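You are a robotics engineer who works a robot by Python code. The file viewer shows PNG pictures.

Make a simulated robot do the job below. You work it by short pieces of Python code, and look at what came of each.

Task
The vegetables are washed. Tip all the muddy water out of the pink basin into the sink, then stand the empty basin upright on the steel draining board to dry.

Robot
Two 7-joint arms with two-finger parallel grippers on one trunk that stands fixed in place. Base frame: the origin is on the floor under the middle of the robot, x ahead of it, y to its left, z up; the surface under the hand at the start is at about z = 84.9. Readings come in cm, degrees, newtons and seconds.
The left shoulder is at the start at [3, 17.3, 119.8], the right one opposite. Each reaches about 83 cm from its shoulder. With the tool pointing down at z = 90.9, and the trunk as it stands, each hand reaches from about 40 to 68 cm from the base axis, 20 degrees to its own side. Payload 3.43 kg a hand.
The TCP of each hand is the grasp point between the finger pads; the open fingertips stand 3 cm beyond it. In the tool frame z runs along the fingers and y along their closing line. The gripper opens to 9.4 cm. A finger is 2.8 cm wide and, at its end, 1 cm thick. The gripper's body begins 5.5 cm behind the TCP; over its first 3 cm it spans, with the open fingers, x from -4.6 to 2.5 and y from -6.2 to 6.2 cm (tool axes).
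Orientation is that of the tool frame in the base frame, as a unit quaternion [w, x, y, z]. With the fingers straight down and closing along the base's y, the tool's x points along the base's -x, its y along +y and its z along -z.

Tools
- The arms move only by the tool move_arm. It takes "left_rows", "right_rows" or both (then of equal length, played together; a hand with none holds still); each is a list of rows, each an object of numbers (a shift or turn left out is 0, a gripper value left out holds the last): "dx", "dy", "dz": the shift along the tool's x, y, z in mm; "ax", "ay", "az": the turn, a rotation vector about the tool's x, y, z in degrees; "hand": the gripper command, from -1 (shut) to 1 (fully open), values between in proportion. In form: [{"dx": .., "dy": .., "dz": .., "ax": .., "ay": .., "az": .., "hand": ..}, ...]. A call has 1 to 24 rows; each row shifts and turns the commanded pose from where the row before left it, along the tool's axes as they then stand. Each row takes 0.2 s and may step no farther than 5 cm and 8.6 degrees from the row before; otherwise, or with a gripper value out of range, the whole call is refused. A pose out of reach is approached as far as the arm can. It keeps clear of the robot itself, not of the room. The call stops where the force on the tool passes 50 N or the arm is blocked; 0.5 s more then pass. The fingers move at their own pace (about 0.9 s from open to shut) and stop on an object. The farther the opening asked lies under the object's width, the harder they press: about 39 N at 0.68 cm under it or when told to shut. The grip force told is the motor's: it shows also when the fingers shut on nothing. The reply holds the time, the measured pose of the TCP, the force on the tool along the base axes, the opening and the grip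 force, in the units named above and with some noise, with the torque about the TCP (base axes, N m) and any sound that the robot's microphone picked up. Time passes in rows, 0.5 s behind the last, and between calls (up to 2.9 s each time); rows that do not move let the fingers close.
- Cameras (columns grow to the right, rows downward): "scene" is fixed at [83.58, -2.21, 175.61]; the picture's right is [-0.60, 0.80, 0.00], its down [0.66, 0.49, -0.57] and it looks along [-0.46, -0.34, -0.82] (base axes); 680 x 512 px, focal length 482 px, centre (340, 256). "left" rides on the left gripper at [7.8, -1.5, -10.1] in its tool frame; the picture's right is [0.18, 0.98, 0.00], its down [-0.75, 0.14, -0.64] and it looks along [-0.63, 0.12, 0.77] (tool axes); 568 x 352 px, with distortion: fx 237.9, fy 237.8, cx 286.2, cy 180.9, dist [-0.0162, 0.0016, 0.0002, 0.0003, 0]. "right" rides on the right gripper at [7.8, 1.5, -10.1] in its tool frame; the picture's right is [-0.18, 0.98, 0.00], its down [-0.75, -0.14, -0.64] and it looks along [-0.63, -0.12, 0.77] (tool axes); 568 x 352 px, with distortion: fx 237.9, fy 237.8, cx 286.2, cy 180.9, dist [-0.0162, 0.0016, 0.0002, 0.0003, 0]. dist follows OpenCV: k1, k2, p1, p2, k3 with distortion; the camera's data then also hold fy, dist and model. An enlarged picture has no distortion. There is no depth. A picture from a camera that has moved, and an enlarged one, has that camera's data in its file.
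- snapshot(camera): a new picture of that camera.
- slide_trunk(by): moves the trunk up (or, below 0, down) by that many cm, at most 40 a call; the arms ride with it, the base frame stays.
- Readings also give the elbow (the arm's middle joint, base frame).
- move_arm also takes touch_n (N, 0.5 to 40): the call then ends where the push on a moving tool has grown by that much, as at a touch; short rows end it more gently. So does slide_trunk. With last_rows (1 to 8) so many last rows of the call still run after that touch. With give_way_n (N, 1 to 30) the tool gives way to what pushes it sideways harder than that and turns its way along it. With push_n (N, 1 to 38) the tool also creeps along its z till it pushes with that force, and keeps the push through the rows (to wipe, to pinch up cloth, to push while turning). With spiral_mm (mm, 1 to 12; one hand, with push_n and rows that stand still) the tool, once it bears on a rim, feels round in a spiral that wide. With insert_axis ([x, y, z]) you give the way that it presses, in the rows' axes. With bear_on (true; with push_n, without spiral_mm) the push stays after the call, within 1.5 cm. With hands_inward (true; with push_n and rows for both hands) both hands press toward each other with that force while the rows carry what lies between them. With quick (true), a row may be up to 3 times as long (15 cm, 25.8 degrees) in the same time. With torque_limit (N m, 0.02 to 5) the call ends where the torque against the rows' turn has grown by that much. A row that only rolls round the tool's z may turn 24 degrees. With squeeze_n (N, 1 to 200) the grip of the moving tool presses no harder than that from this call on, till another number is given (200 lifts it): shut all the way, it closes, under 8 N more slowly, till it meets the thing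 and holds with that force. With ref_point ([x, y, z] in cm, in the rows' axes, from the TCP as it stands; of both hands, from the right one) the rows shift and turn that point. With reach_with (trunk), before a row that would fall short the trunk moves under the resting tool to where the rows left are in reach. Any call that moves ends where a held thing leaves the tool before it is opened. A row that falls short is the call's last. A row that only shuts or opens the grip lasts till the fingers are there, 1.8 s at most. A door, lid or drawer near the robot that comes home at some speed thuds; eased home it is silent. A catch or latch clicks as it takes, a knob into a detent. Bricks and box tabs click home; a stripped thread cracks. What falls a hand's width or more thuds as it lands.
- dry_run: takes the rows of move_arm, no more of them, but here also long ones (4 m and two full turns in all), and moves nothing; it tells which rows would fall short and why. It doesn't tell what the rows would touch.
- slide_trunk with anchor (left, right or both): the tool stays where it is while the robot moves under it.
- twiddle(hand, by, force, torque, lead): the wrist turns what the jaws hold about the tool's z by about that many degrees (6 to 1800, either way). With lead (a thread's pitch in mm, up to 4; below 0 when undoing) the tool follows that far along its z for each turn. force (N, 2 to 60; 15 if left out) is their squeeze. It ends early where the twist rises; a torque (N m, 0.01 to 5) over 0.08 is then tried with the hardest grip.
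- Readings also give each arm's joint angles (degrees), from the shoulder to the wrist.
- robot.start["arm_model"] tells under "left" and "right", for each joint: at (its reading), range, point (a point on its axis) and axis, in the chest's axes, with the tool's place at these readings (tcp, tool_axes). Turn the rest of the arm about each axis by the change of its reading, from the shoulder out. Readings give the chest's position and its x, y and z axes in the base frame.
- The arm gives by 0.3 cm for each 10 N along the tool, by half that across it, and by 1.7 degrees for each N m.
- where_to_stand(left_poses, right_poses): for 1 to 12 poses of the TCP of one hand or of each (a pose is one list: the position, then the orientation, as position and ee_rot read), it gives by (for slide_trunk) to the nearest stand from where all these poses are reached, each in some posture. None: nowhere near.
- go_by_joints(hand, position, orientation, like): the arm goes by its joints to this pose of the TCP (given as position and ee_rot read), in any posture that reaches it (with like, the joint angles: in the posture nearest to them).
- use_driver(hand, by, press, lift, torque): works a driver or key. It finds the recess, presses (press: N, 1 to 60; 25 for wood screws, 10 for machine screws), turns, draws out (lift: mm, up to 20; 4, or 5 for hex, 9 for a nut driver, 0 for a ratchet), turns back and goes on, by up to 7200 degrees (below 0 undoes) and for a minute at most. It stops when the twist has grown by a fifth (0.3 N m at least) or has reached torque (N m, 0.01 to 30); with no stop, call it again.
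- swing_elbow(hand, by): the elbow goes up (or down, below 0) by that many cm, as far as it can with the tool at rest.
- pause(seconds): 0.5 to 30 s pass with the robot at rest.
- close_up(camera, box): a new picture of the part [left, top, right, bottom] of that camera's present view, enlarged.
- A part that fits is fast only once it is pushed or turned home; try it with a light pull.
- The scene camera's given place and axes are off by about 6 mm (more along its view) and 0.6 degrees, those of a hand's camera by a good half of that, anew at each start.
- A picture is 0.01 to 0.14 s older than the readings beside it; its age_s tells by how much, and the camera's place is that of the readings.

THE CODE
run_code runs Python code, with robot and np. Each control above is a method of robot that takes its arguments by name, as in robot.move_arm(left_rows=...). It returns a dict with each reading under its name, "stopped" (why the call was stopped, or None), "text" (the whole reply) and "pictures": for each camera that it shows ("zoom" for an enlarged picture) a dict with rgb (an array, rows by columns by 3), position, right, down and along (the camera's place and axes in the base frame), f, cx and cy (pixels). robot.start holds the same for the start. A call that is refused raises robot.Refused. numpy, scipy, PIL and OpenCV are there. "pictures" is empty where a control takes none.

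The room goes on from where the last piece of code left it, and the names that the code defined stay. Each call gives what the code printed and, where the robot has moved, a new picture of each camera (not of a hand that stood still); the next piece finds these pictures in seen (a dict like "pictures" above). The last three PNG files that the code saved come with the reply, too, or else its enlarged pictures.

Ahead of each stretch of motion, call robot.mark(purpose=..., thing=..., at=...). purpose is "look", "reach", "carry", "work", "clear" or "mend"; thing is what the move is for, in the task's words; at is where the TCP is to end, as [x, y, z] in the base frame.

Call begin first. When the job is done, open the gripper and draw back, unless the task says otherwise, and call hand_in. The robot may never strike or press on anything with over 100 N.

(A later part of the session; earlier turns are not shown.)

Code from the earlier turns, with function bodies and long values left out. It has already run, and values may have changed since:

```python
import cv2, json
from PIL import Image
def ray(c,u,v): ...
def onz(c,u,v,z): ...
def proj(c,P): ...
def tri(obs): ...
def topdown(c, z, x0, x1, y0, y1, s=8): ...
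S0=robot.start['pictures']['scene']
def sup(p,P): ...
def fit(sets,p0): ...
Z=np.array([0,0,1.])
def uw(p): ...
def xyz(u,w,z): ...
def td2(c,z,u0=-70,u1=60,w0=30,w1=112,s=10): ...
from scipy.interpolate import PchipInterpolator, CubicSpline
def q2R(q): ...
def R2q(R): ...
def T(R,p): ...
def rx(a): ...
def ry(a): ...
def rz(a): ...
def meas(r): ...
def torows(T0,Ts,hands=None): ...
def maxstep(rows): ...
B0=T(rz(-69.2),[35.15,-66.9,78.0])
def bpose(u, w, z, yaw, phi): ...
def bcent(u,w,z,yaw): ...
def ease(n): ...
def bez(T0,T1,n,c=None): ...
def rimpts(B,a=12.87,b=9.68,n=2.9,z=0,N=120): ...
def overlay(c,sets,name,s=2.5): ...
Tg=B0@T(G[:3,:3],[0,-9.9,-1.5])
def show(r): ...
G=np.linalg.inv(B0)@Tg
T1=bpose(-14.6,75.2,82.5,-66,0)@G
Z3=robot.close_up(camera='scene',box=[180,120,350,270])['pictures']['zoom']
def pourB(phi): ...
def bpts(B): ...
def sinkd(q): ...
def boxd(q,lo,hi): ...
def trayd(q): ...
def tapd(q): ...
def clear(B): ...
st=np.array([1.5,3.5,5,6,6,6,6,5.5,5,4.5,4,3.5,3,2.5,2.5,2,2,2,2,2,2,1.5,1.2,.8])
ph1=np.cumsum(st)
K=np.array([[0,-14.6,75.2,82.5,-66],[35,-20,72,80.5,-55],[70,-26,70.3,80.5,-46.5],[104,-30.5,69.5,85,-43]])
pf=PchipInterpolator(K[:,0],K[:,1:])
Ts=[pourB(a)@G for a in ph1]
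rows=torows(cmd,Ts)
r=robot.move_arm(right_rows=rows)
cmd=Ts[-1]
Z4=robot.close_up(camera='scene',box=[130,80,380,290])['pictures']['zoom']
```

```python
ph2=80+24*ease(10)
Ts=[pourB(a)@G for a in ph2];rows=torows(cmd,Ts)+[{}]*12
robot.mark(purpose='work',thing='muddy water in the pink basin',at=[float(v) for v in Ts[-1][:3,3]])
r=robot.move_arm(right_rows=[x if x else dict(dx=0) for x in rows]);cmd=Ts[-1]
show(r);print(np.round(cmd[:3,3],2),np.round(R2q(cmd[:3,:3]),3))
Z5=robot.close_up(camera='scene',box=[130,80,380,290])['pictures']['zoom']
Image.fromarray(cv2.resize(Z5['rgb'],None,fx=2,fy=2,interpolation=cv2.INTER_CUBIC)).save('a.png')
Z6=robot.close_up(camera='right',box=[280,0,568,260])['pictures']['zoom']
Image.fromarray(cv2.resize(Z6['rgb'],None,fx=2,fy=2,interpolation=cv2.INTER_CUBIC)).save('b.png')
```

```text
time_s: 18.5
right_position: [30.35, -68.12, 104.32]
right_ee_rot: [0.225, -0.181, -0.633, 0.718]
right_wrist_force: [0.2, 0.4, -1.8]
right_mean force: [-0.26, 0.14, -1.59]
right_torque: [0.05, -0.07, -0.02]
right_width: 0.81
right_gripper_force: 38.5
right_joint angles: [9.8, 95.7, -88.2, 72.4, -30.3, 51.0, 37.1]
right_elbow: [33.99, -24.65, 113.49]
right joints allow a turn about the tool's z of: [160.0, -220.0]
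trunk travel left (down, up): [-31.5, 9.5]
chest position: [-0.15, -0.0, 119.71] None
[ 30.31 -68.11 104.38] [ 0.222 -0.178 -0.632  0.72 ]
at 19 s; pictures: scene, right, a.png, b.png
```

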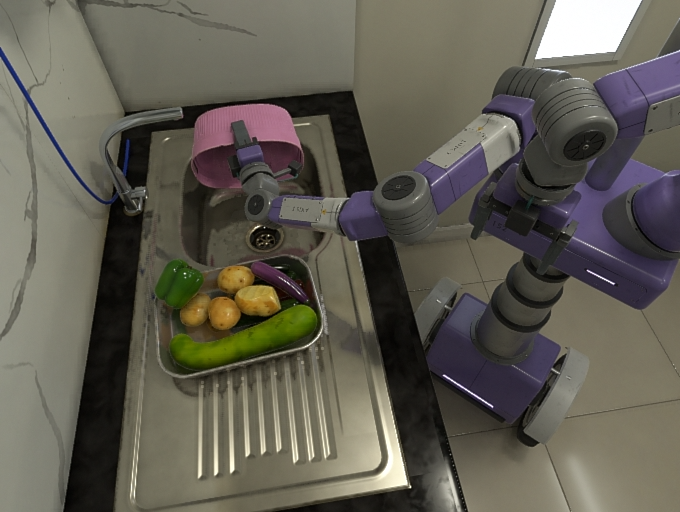

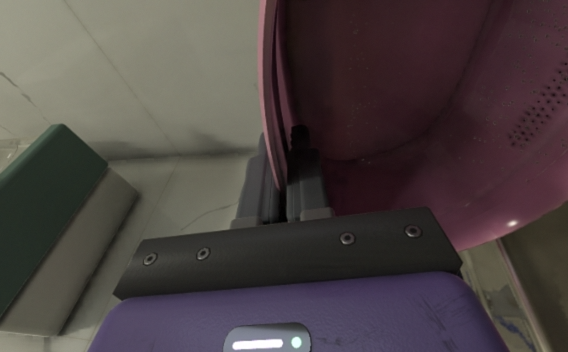

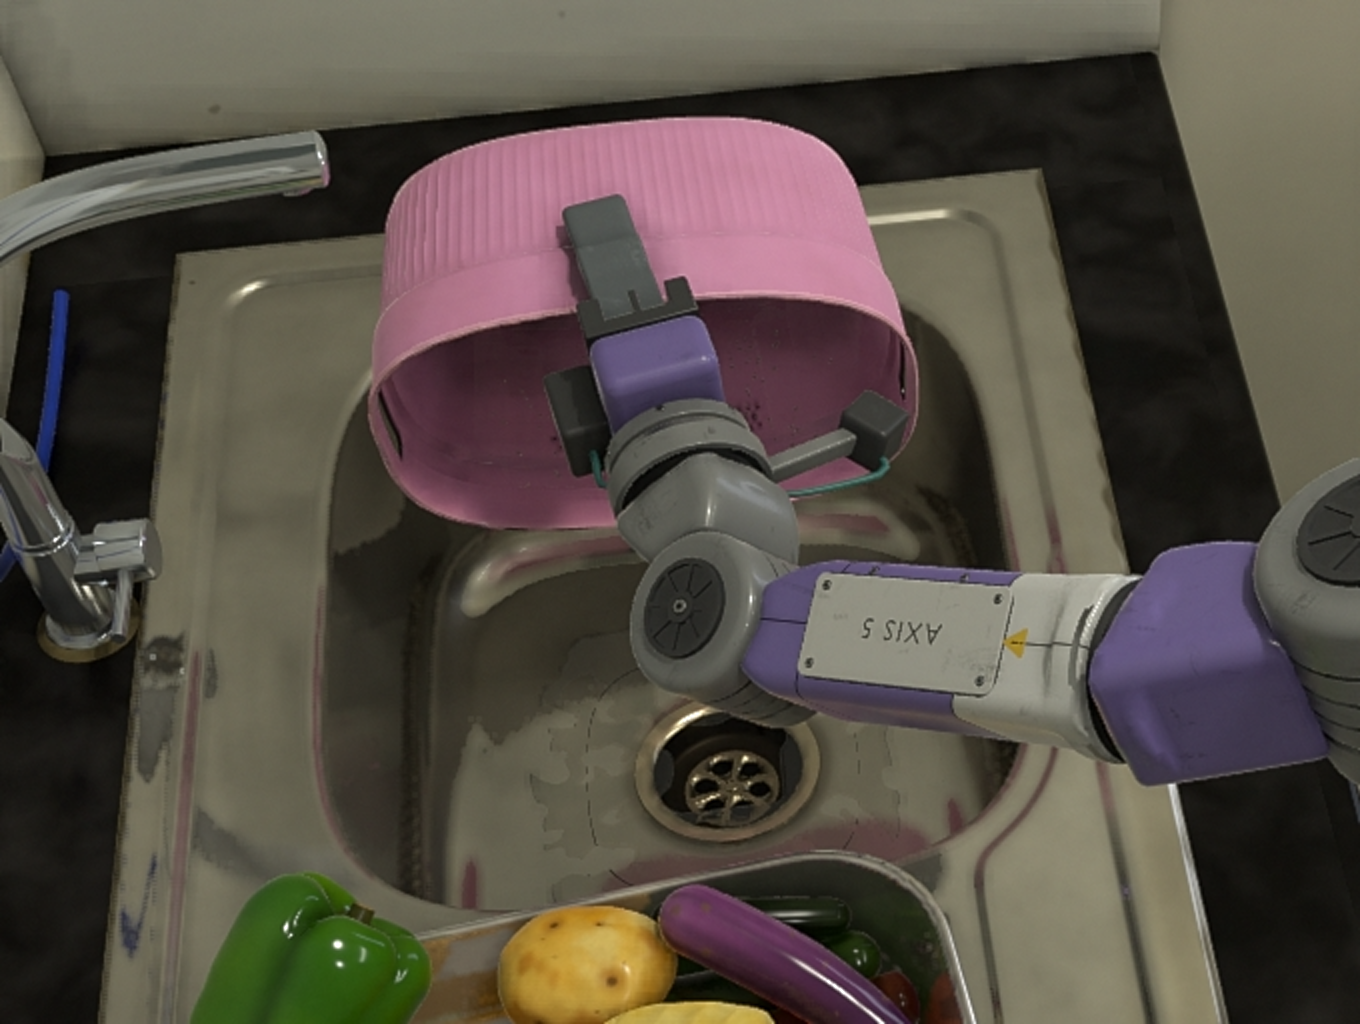

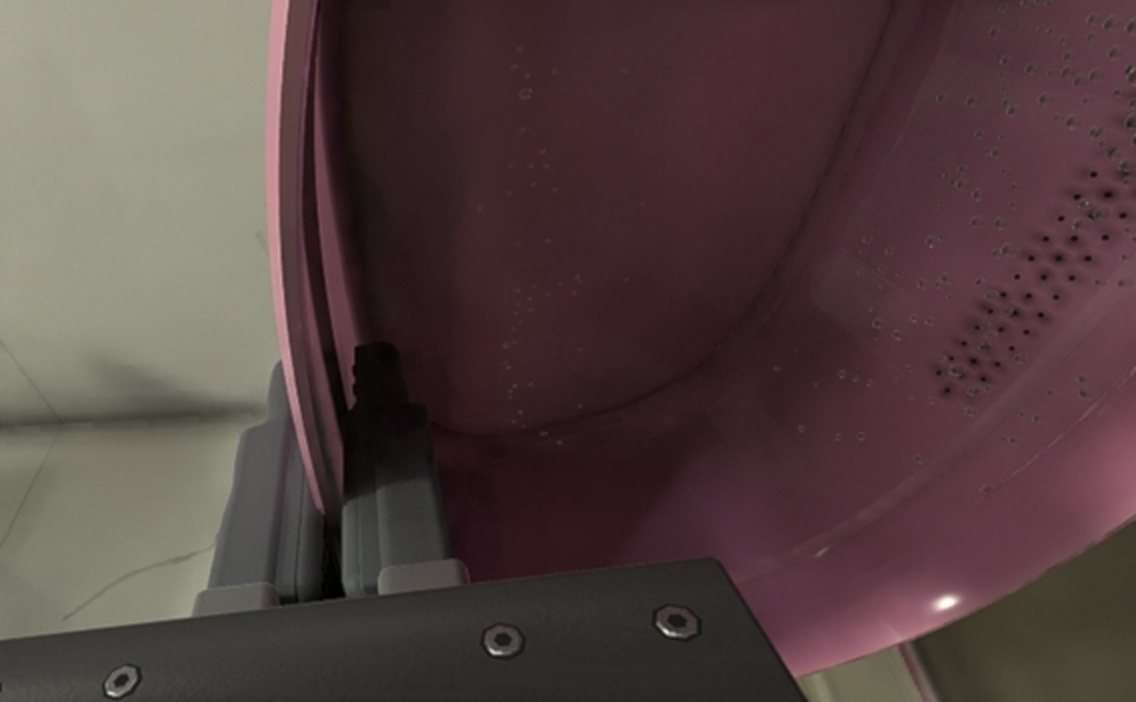

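```python
R5=seen['right']
for px in [(140,195),(108,167),(58,336),(62,124)]:
    o,d=ray(R5,*px);o=uw(o);d=uw(d)
    print(px,np.round(o+d*(-64-o[0])/d[0],1),np.round(o+d*(105.5-o[1])/d[1],1))
# path by TCP place (u,w,z), yaw, tilt
q0=uw(cmd[:3,3])
KK=np.array([[0,*q0,-43,104],[4,-27,67.5,106,-43,84],[9,-26,64,108,-42,46],[15,-22.5,62.5,109,-41,6],[18,-17,62.5,109,-41,0],[22,-4,63,109,-40,0],[27,15,65,108.5,-40,0],[30,21.5,67,105.5,-40,0],[34,22,68,99,-40,0]])
Gi=np.linalg.inv(G)
cf=PchipInterpolator(np.r_[-1,KK[:,0],35],np.vstack([KK[0,1:],KK[:,1:],KK[-1,1:]]))
def tp(u,w,z,yaw,phi): return T(rz(yaw)@rx(-phi)@G[:3,:3],xyz(u,w,z))
Tc=[tp(*cf(i)) for i in range(1,35)]
for i,M in enumerate(Tc): print(i+1,np.round(cf(i+1),1),clear(M@Gi))
rows=torows(cmd,Tc);print(maxstep(rows))
print(robot.dry_run(right_rows=torows(cmd,Tc[1::2]))['text'])
```

```text
(140, 195) [-64.  121.9 174.5] [-52.1 105.5 155.3]
(108, 167) [-64.  105.8 174.5] [-63.7 105.5 174.1]
(58, 336) [  -64.  -3573.2 -4213.9] [-18.6 105.5 156. ]
(62, 124) [-64.   88.1 173.6] [-91.6 105.5 217.8]
1 [-27.2  69.2 104.6 -43.  102. ] [ 5.1 23.4  6.  12.   4.4  9. ]
2 [-27.1  68.7 105.  -43.   97. ] [ 4.9 22.8  5.7 14.1  6.3  9.2]
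3 [-27.1  68.1 105.5 -43.   90.5] [ 4.8 21.3  5.4 17.   8.9  9.4]
4 [-27.   67.5 106.  -43.   84. ] [ 4.9 19.2  5.1 18.9 11.6  9.8]
5 [-26.9  66.8 106.4 -42.9  77.4] [ 5.1 16.9  5.  20.3 14.3 10.4]
6 [-26.7  66.  106.9 -42.7  69.7] [ 4.4 14.3  5.  21.9 17.3 11.1]
7 [-26.5  65.2 107.3 -42.5  61.6] [ 3.9 11.6  5.1 23.  19.2 11.7]
8 [-26.3  64.5 107.7 -42.2  53.5] [ 3.8  9.5  5.4 24.1 20.5 12.3]
9 [-26.  64. 108. -42.  46.] [ 4.2  8.6  5.7 25.  21.7 12.7]
10 [-25.7  63.6 108.2 -41.8  38.5] [ 5.   7.6  6.1 25.8 22.8 13. ]
11 [-25.2  63.3 108.5 -41.6  30.6] [ 6.2  7.8  6.6 26.5 23.9 13.3]
12 [-24.7  63.  108.7 -41.4  22.8] [ 7.7  7.5  7.2 27.1 24.8 13.6]
13 [-24.1  62.7 108.8 -41.2  15.8] [ 9.3  6.7  7.7 27.4 25.4 13.8]
14 [-23.4  62.6 109.  -41.   10. ] [10.9  5.3  8.2 27.6 25.7 13.9]
15 [-22.5  62.5 109.  -41.    6. ] [12.1  4.5  8.7 27.7 25.5 14. ]
16 [-21.2  62.5 109.  -41.    3.2] [13.   4.2  9.5 27.7 25.  14. ]
17 [-19.2  62.5 109.  -41.    0.9] [13.7  4.7 10.8 27.6 24.  14.3]
18 [-17.   62.5 109.  -41.    0. ] [14.   5.  12.4 27.6 22.7 14.8]
19 [-14.3  62.5 109.  -40.8   0. ] [14.   5.  14.6 27.6 21.3 15.6]
20 [-11.1  62.7 109.  -40.5   0. ] [14.   5.  17.3 27.2 19.9 17. ]
21 [ -7.6  62.8 109.  -40.2   0. ] [14.   5.  20.3 26.9 18.7 18.9]
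22 [ -4.  63. 109. -40.   0.] [14.   5.  23.5 26.8 18.  21.1]
23 [ -0.2  63.2 109.  -40.    0. ] [14.   5.  26.9 26.8 17.8 23.7]
24 [  3.9  63.6 108.9 -40.    0. ] [13.9  4.9 30.6 26.7 17.7 26.8]
25 [  8.   64.  108.8 -40.    0. ] [13.8  4.8 34.4 26.6 17.6 30. ]
26 [ 11.9  64.5 108.7 -40.    0. ] [13.7  4.8 38.  26.5 17.5 33.1]
27 [ 15.   65.  108.5 -40.    0. ] [13.5  6.2 40.9 26.3 17.4 35.7]
28 [ 17.8  65.7 107.9 -40.    0. ] [12.9  6.5 43.5 25.7 17.2 38. ]
29 [ 20.3  66.4 106.8 -40.    0. ] [11.8  6.3 45.7 24.6 16.8 40. ]
30 [ 21.5  67.  105.5 -40.    0. ] [10.5  6.1 46.8 23.3 16.  40.9]
31 [ 21.7  67.4 103.8 -40.    0. ] [ 8.8  4.8 47.  21.6 14.5 41. ]
32 [ 21.9  67.7 101.6 -40.    0. ] [ 6.6  3.5 47.3 19.5 12.7 41. ]
33 [ 22.   67.9  99.8 -40.    0. ] [ 4.8  3.2 47.6 17.6 11.1 41.1]
34 [ 22.  68.  99. -40.   0.] [ 4.   3.2 47.7 16.8 10.5 41.1]
(np.float64(41.609549922018175), np.float64(8.107220008999828))
every row is in reach
at 19 s; pictures: scene
```

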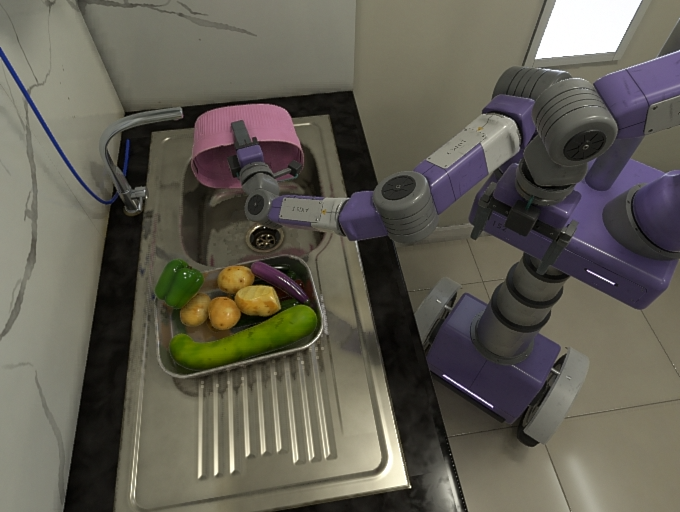

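```python
KK=np.array([[0,*q0,-43,104],[4,-27,67.5,106,-43,84],[9,-26,64,108,-42,46],[13,-24.2,62.8,108.8,-41.2,15],[17,-22.5,62.5,109,-41,0]])
cf=PchipInterpolator(np.r_[-1,KK[:,0],18],np.vstack([KK[0,1:],KK[:,1:],KK[-1,1:]]))
Tc=[tp(*cf(i)) for i in range(1,18)]
print(np.min([clear(M@Gi) for M in Tc],0))
rows=torows(cmd,Tc);print(maxstep(rows))
r=robot.pause(seconds=1.0);print(r['right_mean force'])
robot.mark(purpose='carry',thing='empty pink basin',at=[float(v) for v in Tc[-1][:3,3]])
r=robot.move_arm(right_rows=rows);cmd=Tc[-1]
show(r);print(np.round(cmd[:3,3],2),np.round(R2q(cmd[:3,:3]),3))
Z7=robot.close_up(camera='scene',box=[180,80,380,240])['pictures']['zoom']
overlay(Z7,[rimpts(meas(r)@Gi)],'b.png',2)
overlay(robot.snapshot(camera='right')['pictures']['right'],[rimpts(meas(r)@Gi)],'a.png',2.5)
```

```text
[ 3.8  4.9  5.  12.   4.4  9. ]
(np.float64(9.34145935986064), np.float64(8.60022476891348))
[0.25, -0.17, -1.72]
time_s: 23.5
right_position: [28.75, -59.72, 109.0]
right_ee_rot: [0.099, 0.354, 0.93, 0.016]
right_wrist_force: [-0.3, 0.6, -1.8]
right_torque: [-0.13, 0.05, -0.03]
right_width: 0.81
right_gripper_force: 38.9
right_joint angles: [33.3, 19.3, -32.8, 93.0, 14.5, 46.1, -30.6]
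right_elbow: [13.34, -35.92, 144.55]
right joints allow a turn about the tool's z of: [230.0, -160.0]
trunk travel left (down, up): [-31.5, 9.5]
chest position: [-0.15, -0.0, 119.71] None
[ 28.7  -59.91 109.  ] [0.1   0.353 0.93  0.018]
at 23 s; pictures: scene, right, b.png, a.png
```

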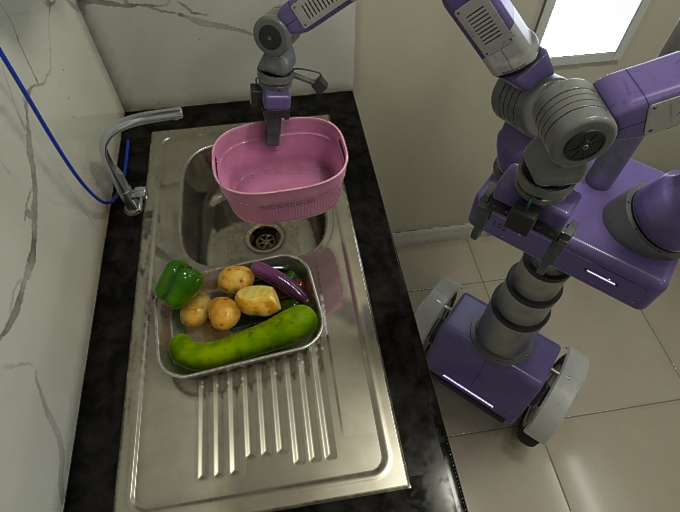

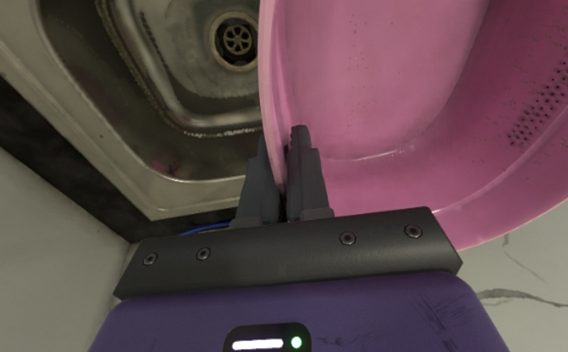

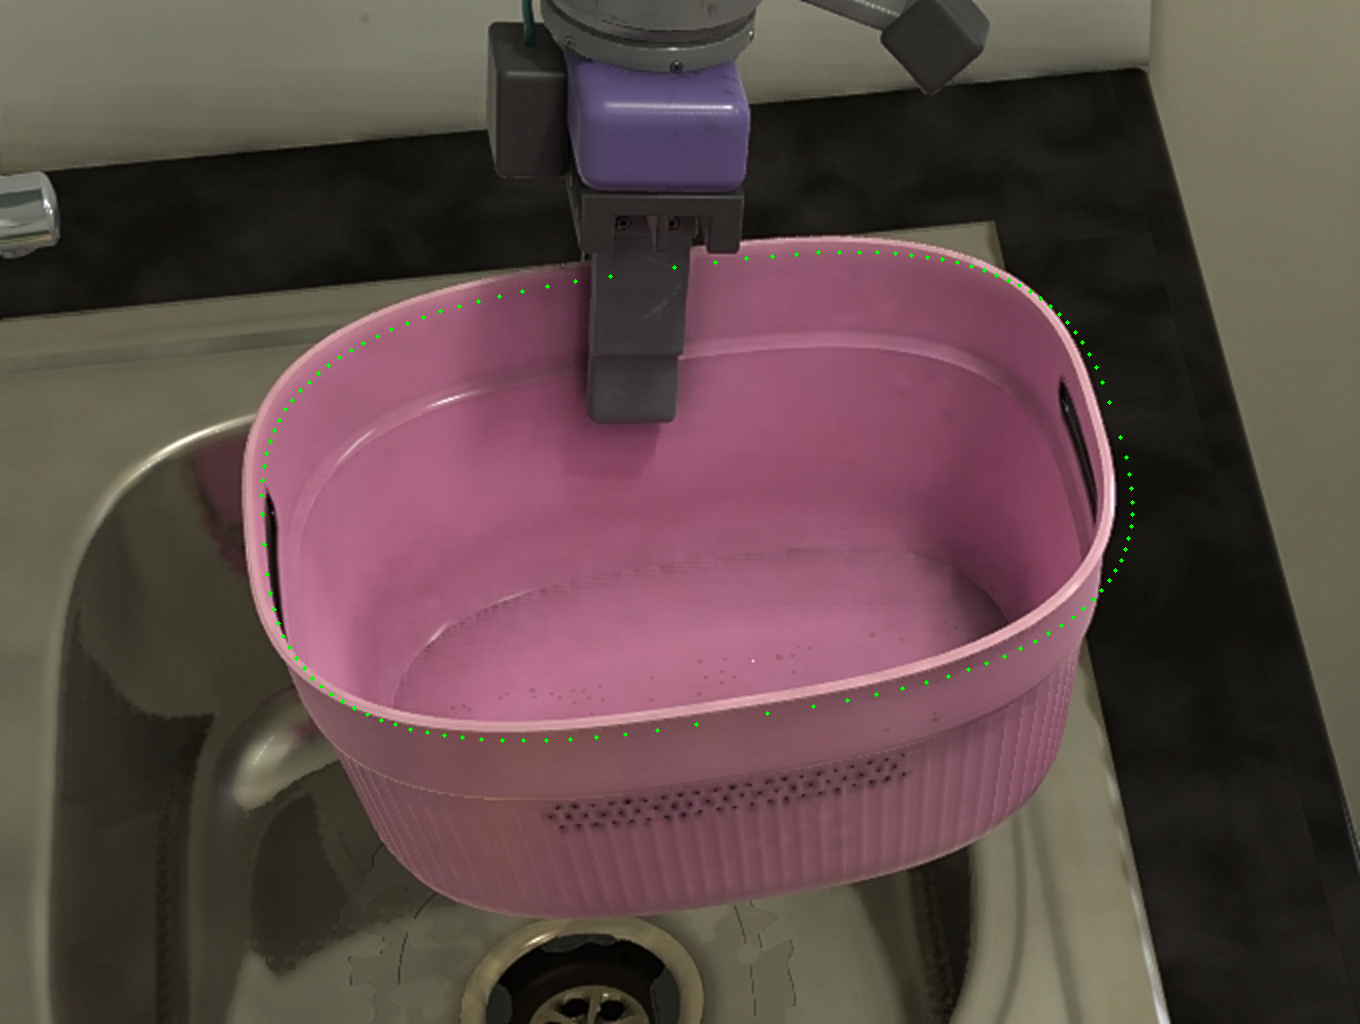

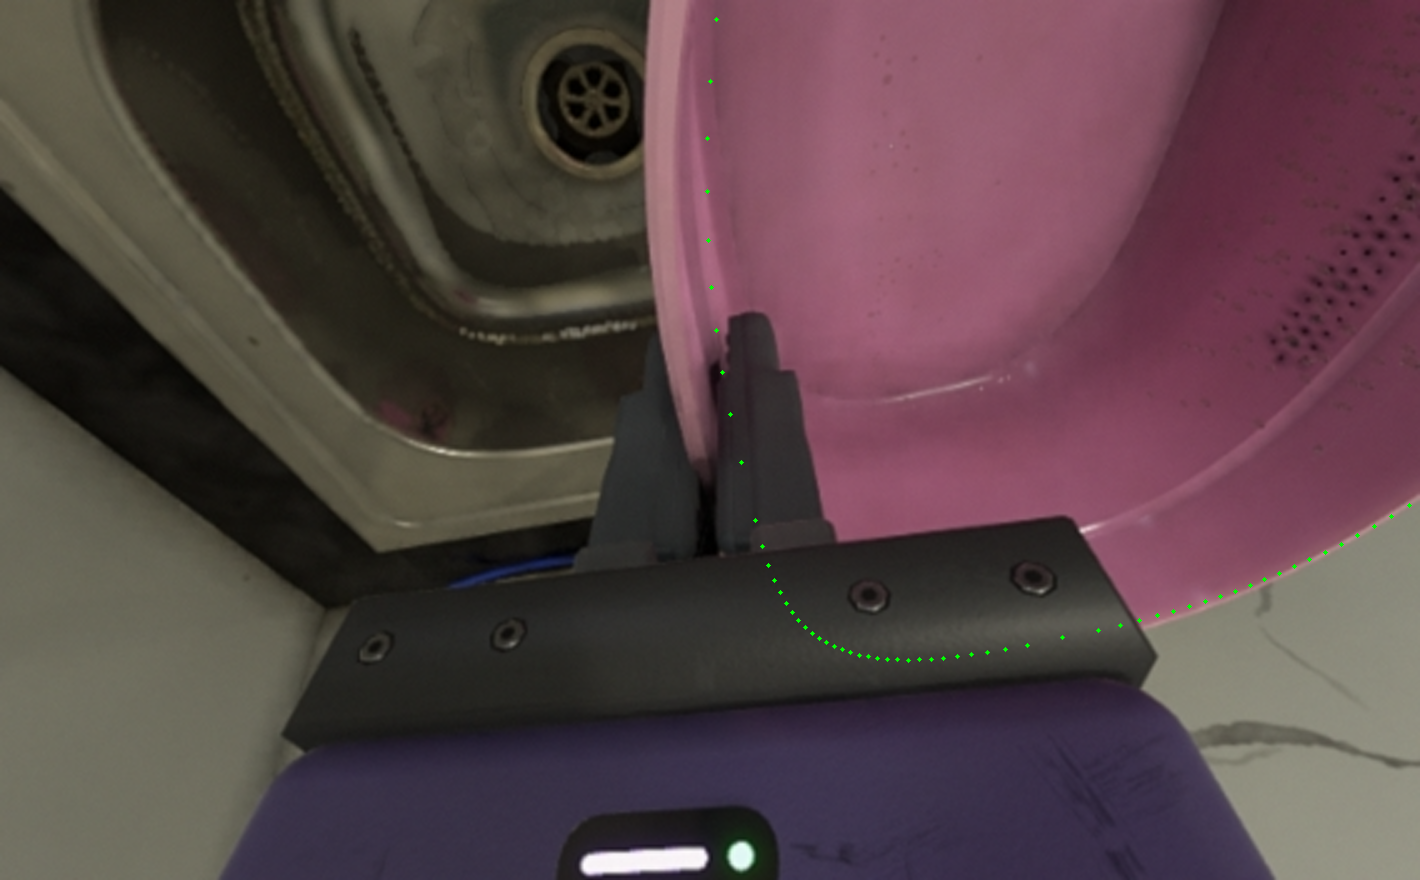

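```python
Bm=meas(r)@Gi;Bi=np.linalg.inv(Bm)
o,d=ray(Z7,720/2,906/2);o=(Bi@np.r_[o,1])[:3];d=Bi[:3,:3]@d
print('bottom edge',[np.round(o+d*(y-o[1])/d[1],1) for y in (6.8,7.5)])
q0=uw(cmd[:3,3])
KK=np.array([[0,*q0,-41,0],[3,-16.5,62.6,109,-41,0],[8,0,63.5,109,-40.5,0],[13,16.5,66,108.5,-40,0],[16,22,68,105.5,-40,0],[21,22.8,69,98.5,-40,0]])
cf=PchipInterpolator(np.r_[-1,KK[:,0],22],np.vstack([KK[0,1:],KK[:,1:],KK[-1,1:]]))
Tc=[tp(*cf(i)) for i in range(1,22)]
print(np.min([clear(M@Gi) for M in Tc],0))
rows=torows(cmd,Tc);print(maxstep(rows))
dr=robot.dry_run(right_rows=rows)['text'];print(dr)
if 'every row' in dr:
    robot.mark(purpose='carry',thing='empty pink basin',at=[float(v) for v in xyz(22.8,69,95)])
    r=robot.move_arm(right_rows=rows);cmd=Tc[-1]
    show(r);print(np.round(cmd[:3,3],2),np.round(R2q(cmd[:3,:3]),3))
    Z8=robot.close_up(camera='scene',box=[100,270,430,512])['pictures']['zoom']
    Z9=robot.close_up(camera='left',box=[40,70,320,250])['pictures']['zoom']
```

```text
bottom edge [array([  1.4,   6.8, -11.7]), array([  1.4,   7.5, -10.9])]
[ 3.5  3.9  9.2 16.3 10.3 13.9]
(np.float64(36.48402995213234), np.float64(0.13199999999999934))
every row is in reach
time_s: 28.1
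right_position: [65.05, -32.25, 98.55]
right_ee_rot: [0.101, 0.346, 0.933, 0.02]
right_wrist_force: [-1.1, 1.3, -1.5]
right_torque: [-0.12, 0.07, -0.01]
right_width: 0.81
right_gripper_force: 39.2
right_joint angles: [3.2, 65.9, -27.1, 47.3, 7.4, 52.5, 23.7]
right_elbow: [33.46, -23.9, 128.14]
right joints allow a turn about the tool's z of: [160.0, -210.0]
trunk travel left (down, up): [-31.5, 9.5]
chest position: [-0.15, -0.0, 119.71] None
[ 65.14 -32.21  98.5 ] [0.1   0.345 0.933 0.019]
at 28 s; pictures: scene, right, 039_zoom.png, 040_zoom.png
```

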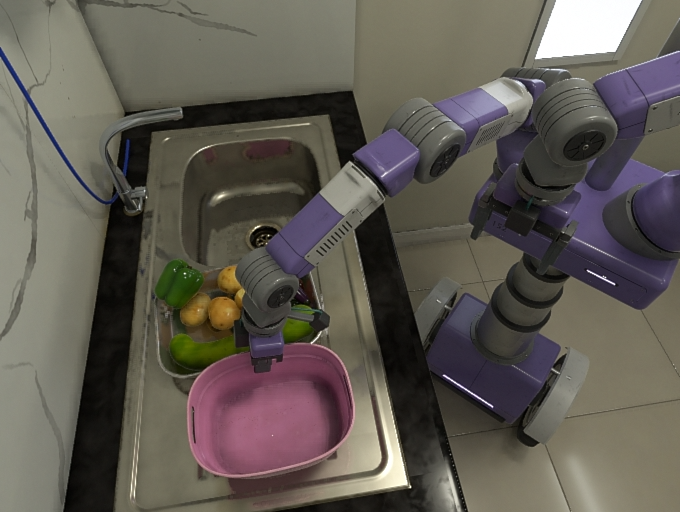

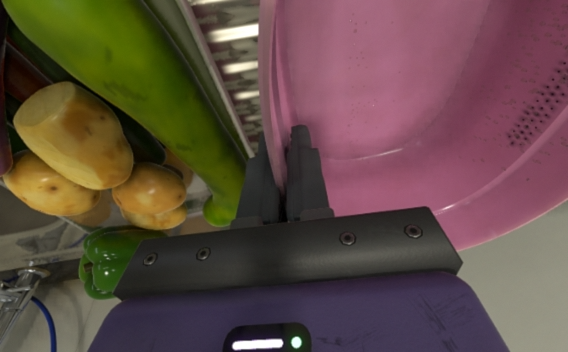

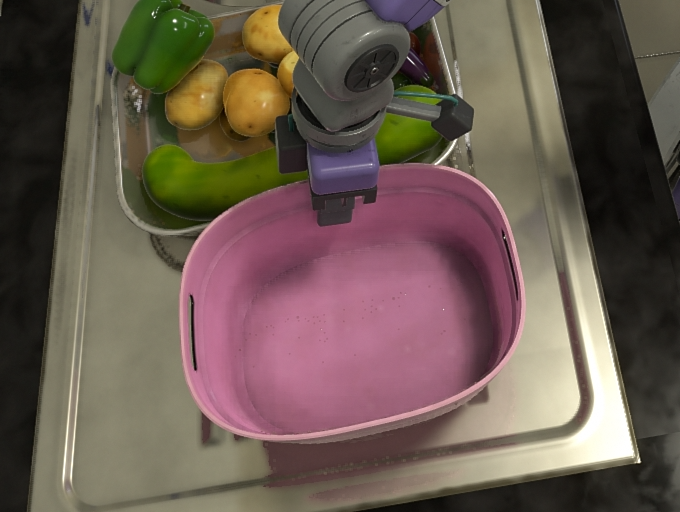

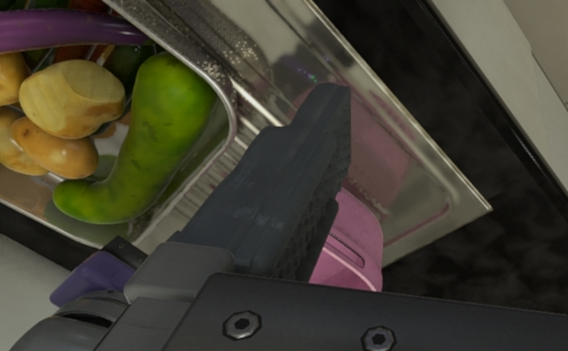

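```python
dz=np.cumsum([.4,.5,.5,.5,.5,.4,.3]+[.2]*11)
Tc=[T(cmd[:3,:3],cmd[:3,3]-Z*d) for d in dz]
robot.mark(purpose='carry',thing='empty pink basin',at=[float(v) for v in xyz(22.8,69,94.6)])
r=robot.move_arm(right_rows=torows(cmd,Tc),touch_n=2.5)
show(r);cmd=meas(r)
Z10=robot.close_up(camera='scene',box=[100,270,430,512])['pictures']['zoom']
```

```text
time_s: 31.4
right_position: [65.2, -32.21, 94.42]
right_ee_rot: [0.104, 0.347, 0.932, 0.023]
right_wrist_force: [-0.5, 0.0, 0.5]
right_torque: [-0.04, 0.02, 0.01]
right_width: 0.81
right_gripper_force: 39.0
right_joint angles: [5.5, 70.4, -26.1, 45.3, 8.0, 49.4, 23.3]
right_elbow: [33.85, -24.2, 125.64]
right joints allow a turn about the tool's z of: [160.0, -210.0]
trunk travel left (down, up): [-31.5, 9.5]
chest position: [0.02, -0.01, 119.76]
stopped in row 14 (right hand): the force on the tool changed by as much as was asked; the commanded pose now lies on the row's line, as far along as the tool got stopped in row 14 (right hand): the force on the tool changed by as much as was asked; the commanded pose now lies on the row's line, as far along as the tool got
at 31 s; pictures: scene, right, 043_zoom.png
```

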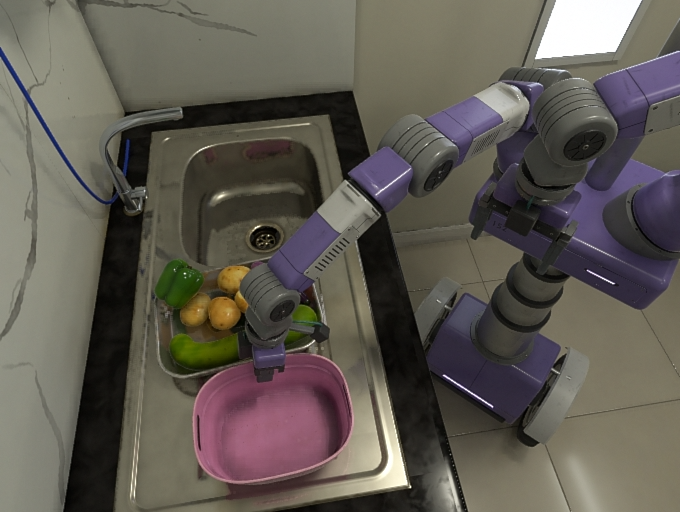

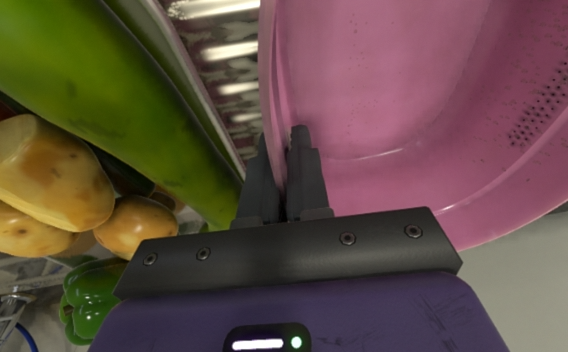

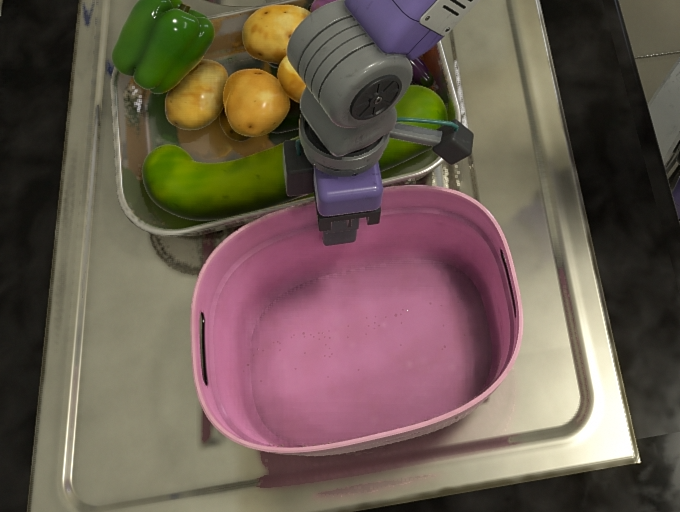

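```python
Te=T(cmd[:3,:3],xyz(13,60,113))
Ts=bez(cmd,Te,12,c=cmd[:3,3]-cmd[:3,2]*16)
print([np.round((np.linalg.inv(cmd)@M)[:3,3],1).tolist() for M in Ts])
h=[-0.3]*5+list(np.linspace(-0.1,1,7))
rows=[dict(hand=-0.3),dict(hand=-0.3)]+torows(cmd,Ts,h);print(maxstep(rows[2:]))
robot.mark(purpose='clear',thing='empty pink basin',at=[float(v) for v in Te[:3,3]])
r=robot.move_arm(right_rows=rows);cmd=Te;show(r)
Z11=robot.close_up(camera='scene',box=[100,240,430,512])['pictures']['zoom']
SE=robot.snapshot(camera='scene')['pictures']['scene']
Image.fromarray(cv2.resize(Z11['rgb'],None,fx=2,fy=2,interpolation=cv2.INTER_CUBIC)).save('a.png')
Image.fromarray(cv2.resize(np.hstack([S0['rgb'][90:,80:440],SE['rgb'][90:,80:440]]),None,fx=2,fy=2,interpolation=cv2.INTER_CUBIC)).save('b.png')
```

```text
[[0.0, -0.0, -0.5], [0.0, -0.0, -2.1], [0.1, -0.1, -4.4], [0.4, -0.4, -7.3], [0.8, -1.0, -10.3], [1.5, -1.7, -13.2], [2.4, -2.7, -15.8], [3.4, -3.9, -17.8], [4.5, -5.1, -19.3], [5.3, -6.0, -20.2], [5.9, -6.7, -20.8], [6.1, -6.9, -20.9]]
(np.float64(31.090691840117817), np.float64(4.90531599780688e-15))
time_s: 35.1
right_position: [51.97, -32.89, 113.24]
right_ee_rot: [0.099, 0.347, 0.932, 0.017]
right_wrist_force: [0.4, 0.8, -0.1]
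right_torque: [-0.02, 0.01, -0.01]
right_width: 9.41
right_gripper_force: 0.0
right_joint angles: [-12.5, 29.9, -34.2, 89.1, -2.0, 47.8, 24.4]
right_elbow: [21.63, -24.47, 145.72]
right joints allow a turn about the tool's z of: [180.0, -220.0]
trunk travel left (down, up): [-31.5, 9.5]
chest position: [0.04, -0.01, 119.76] None
at 35 s; pictures: scene, right, a.png, b.png
```

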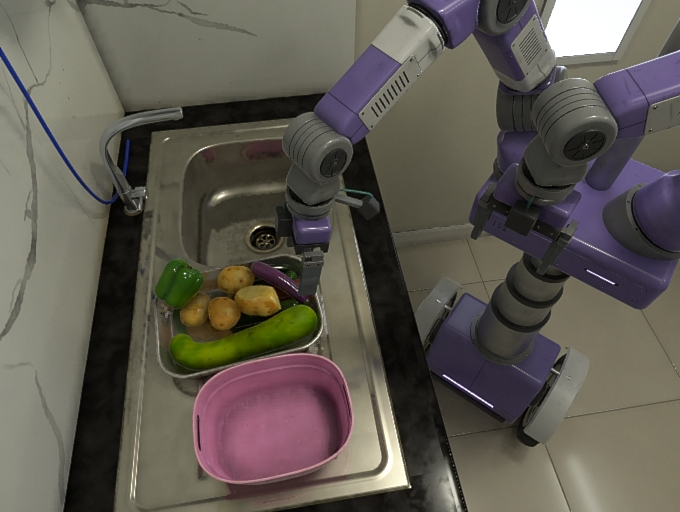

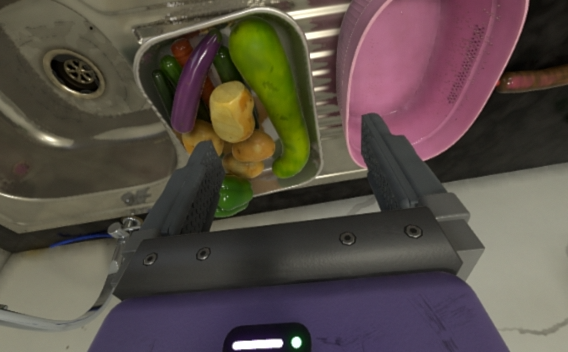

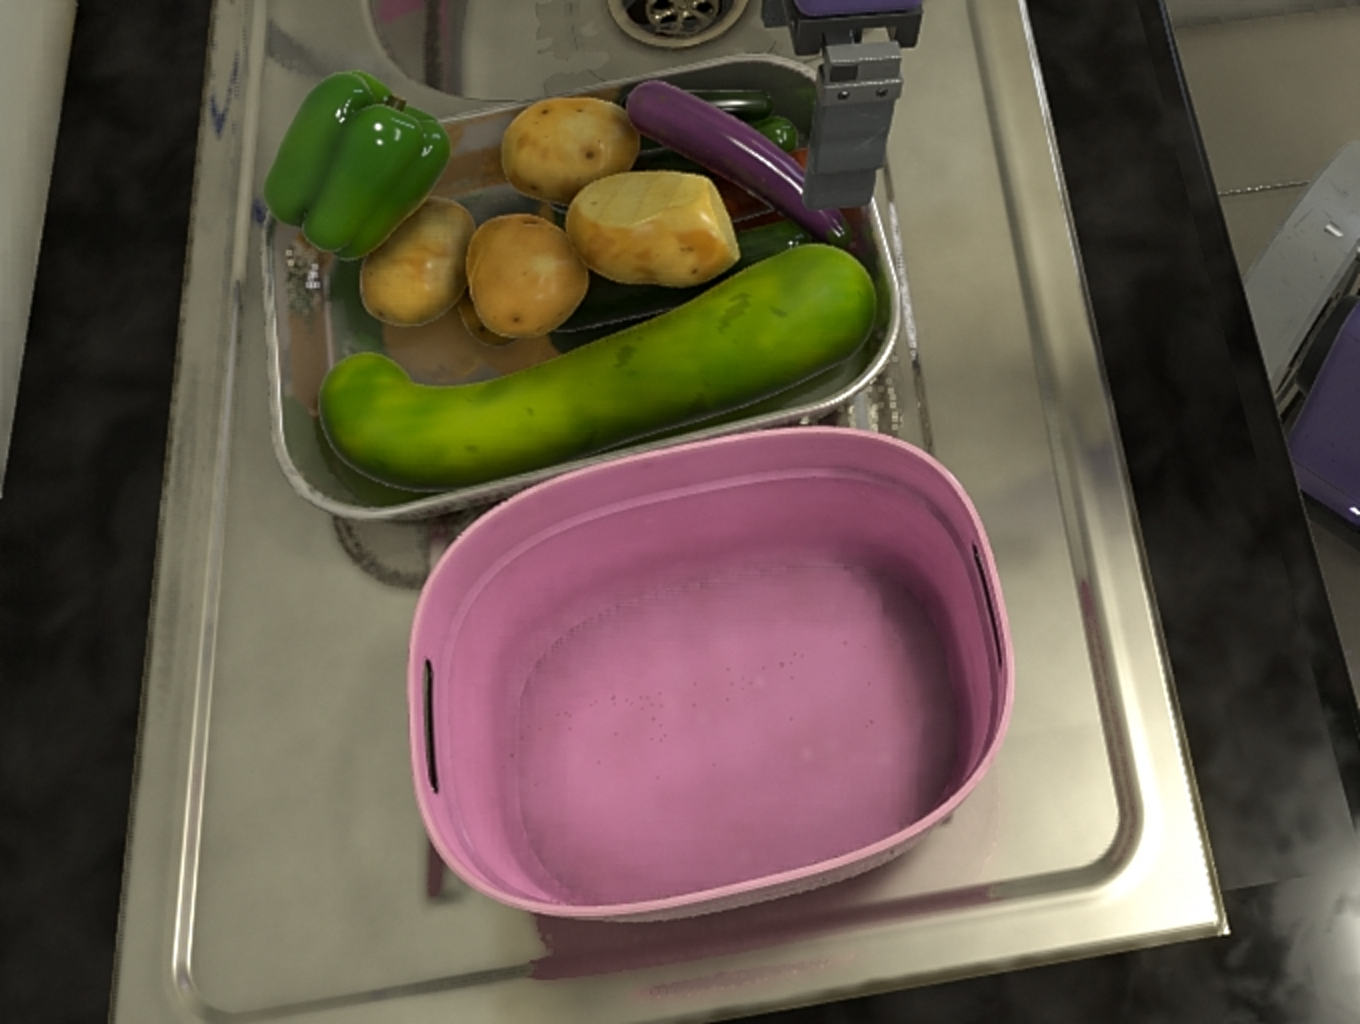

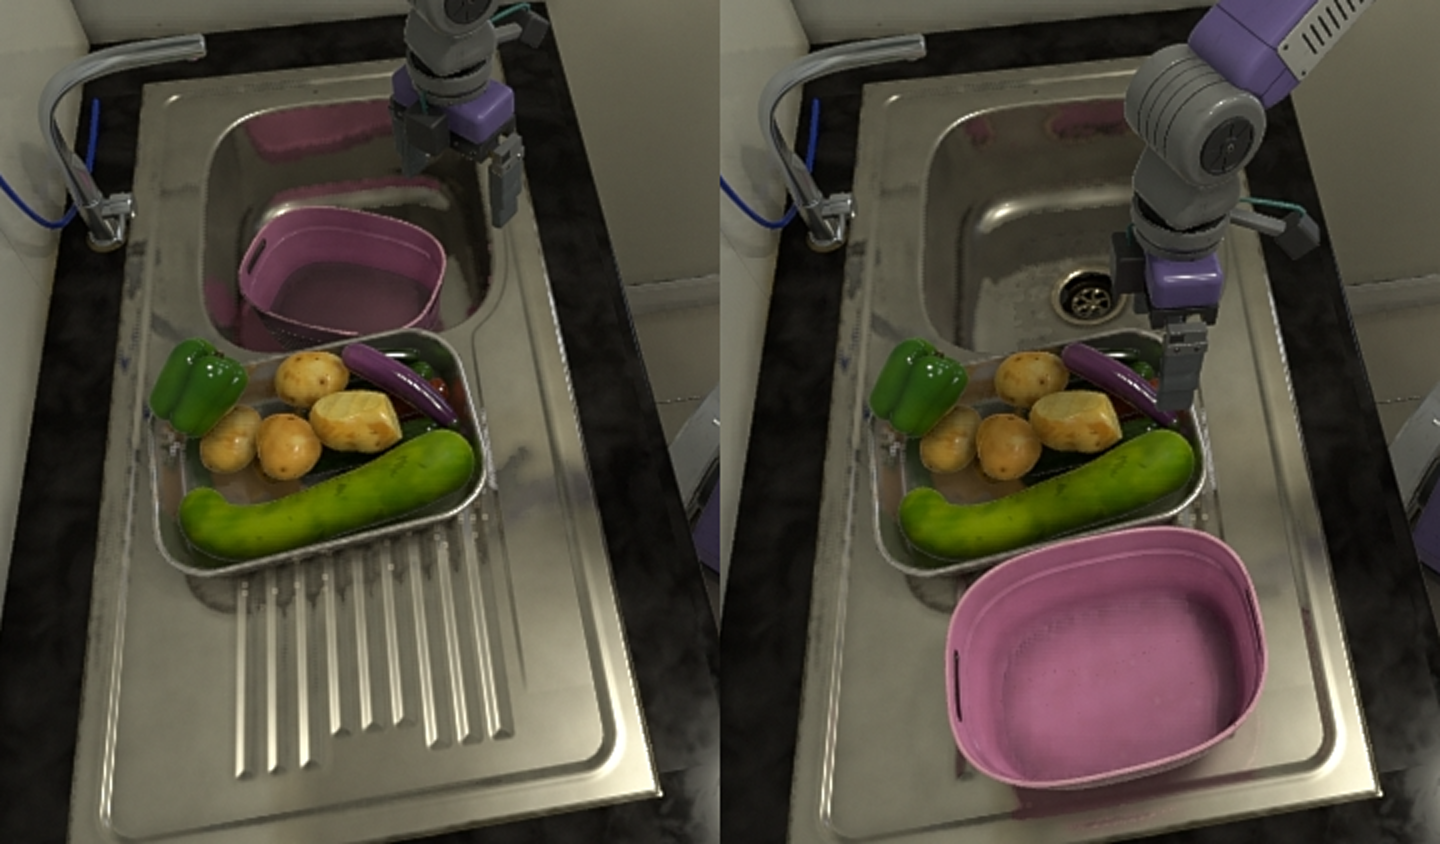

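Request:
hand_in()

```text
Handed in.
```

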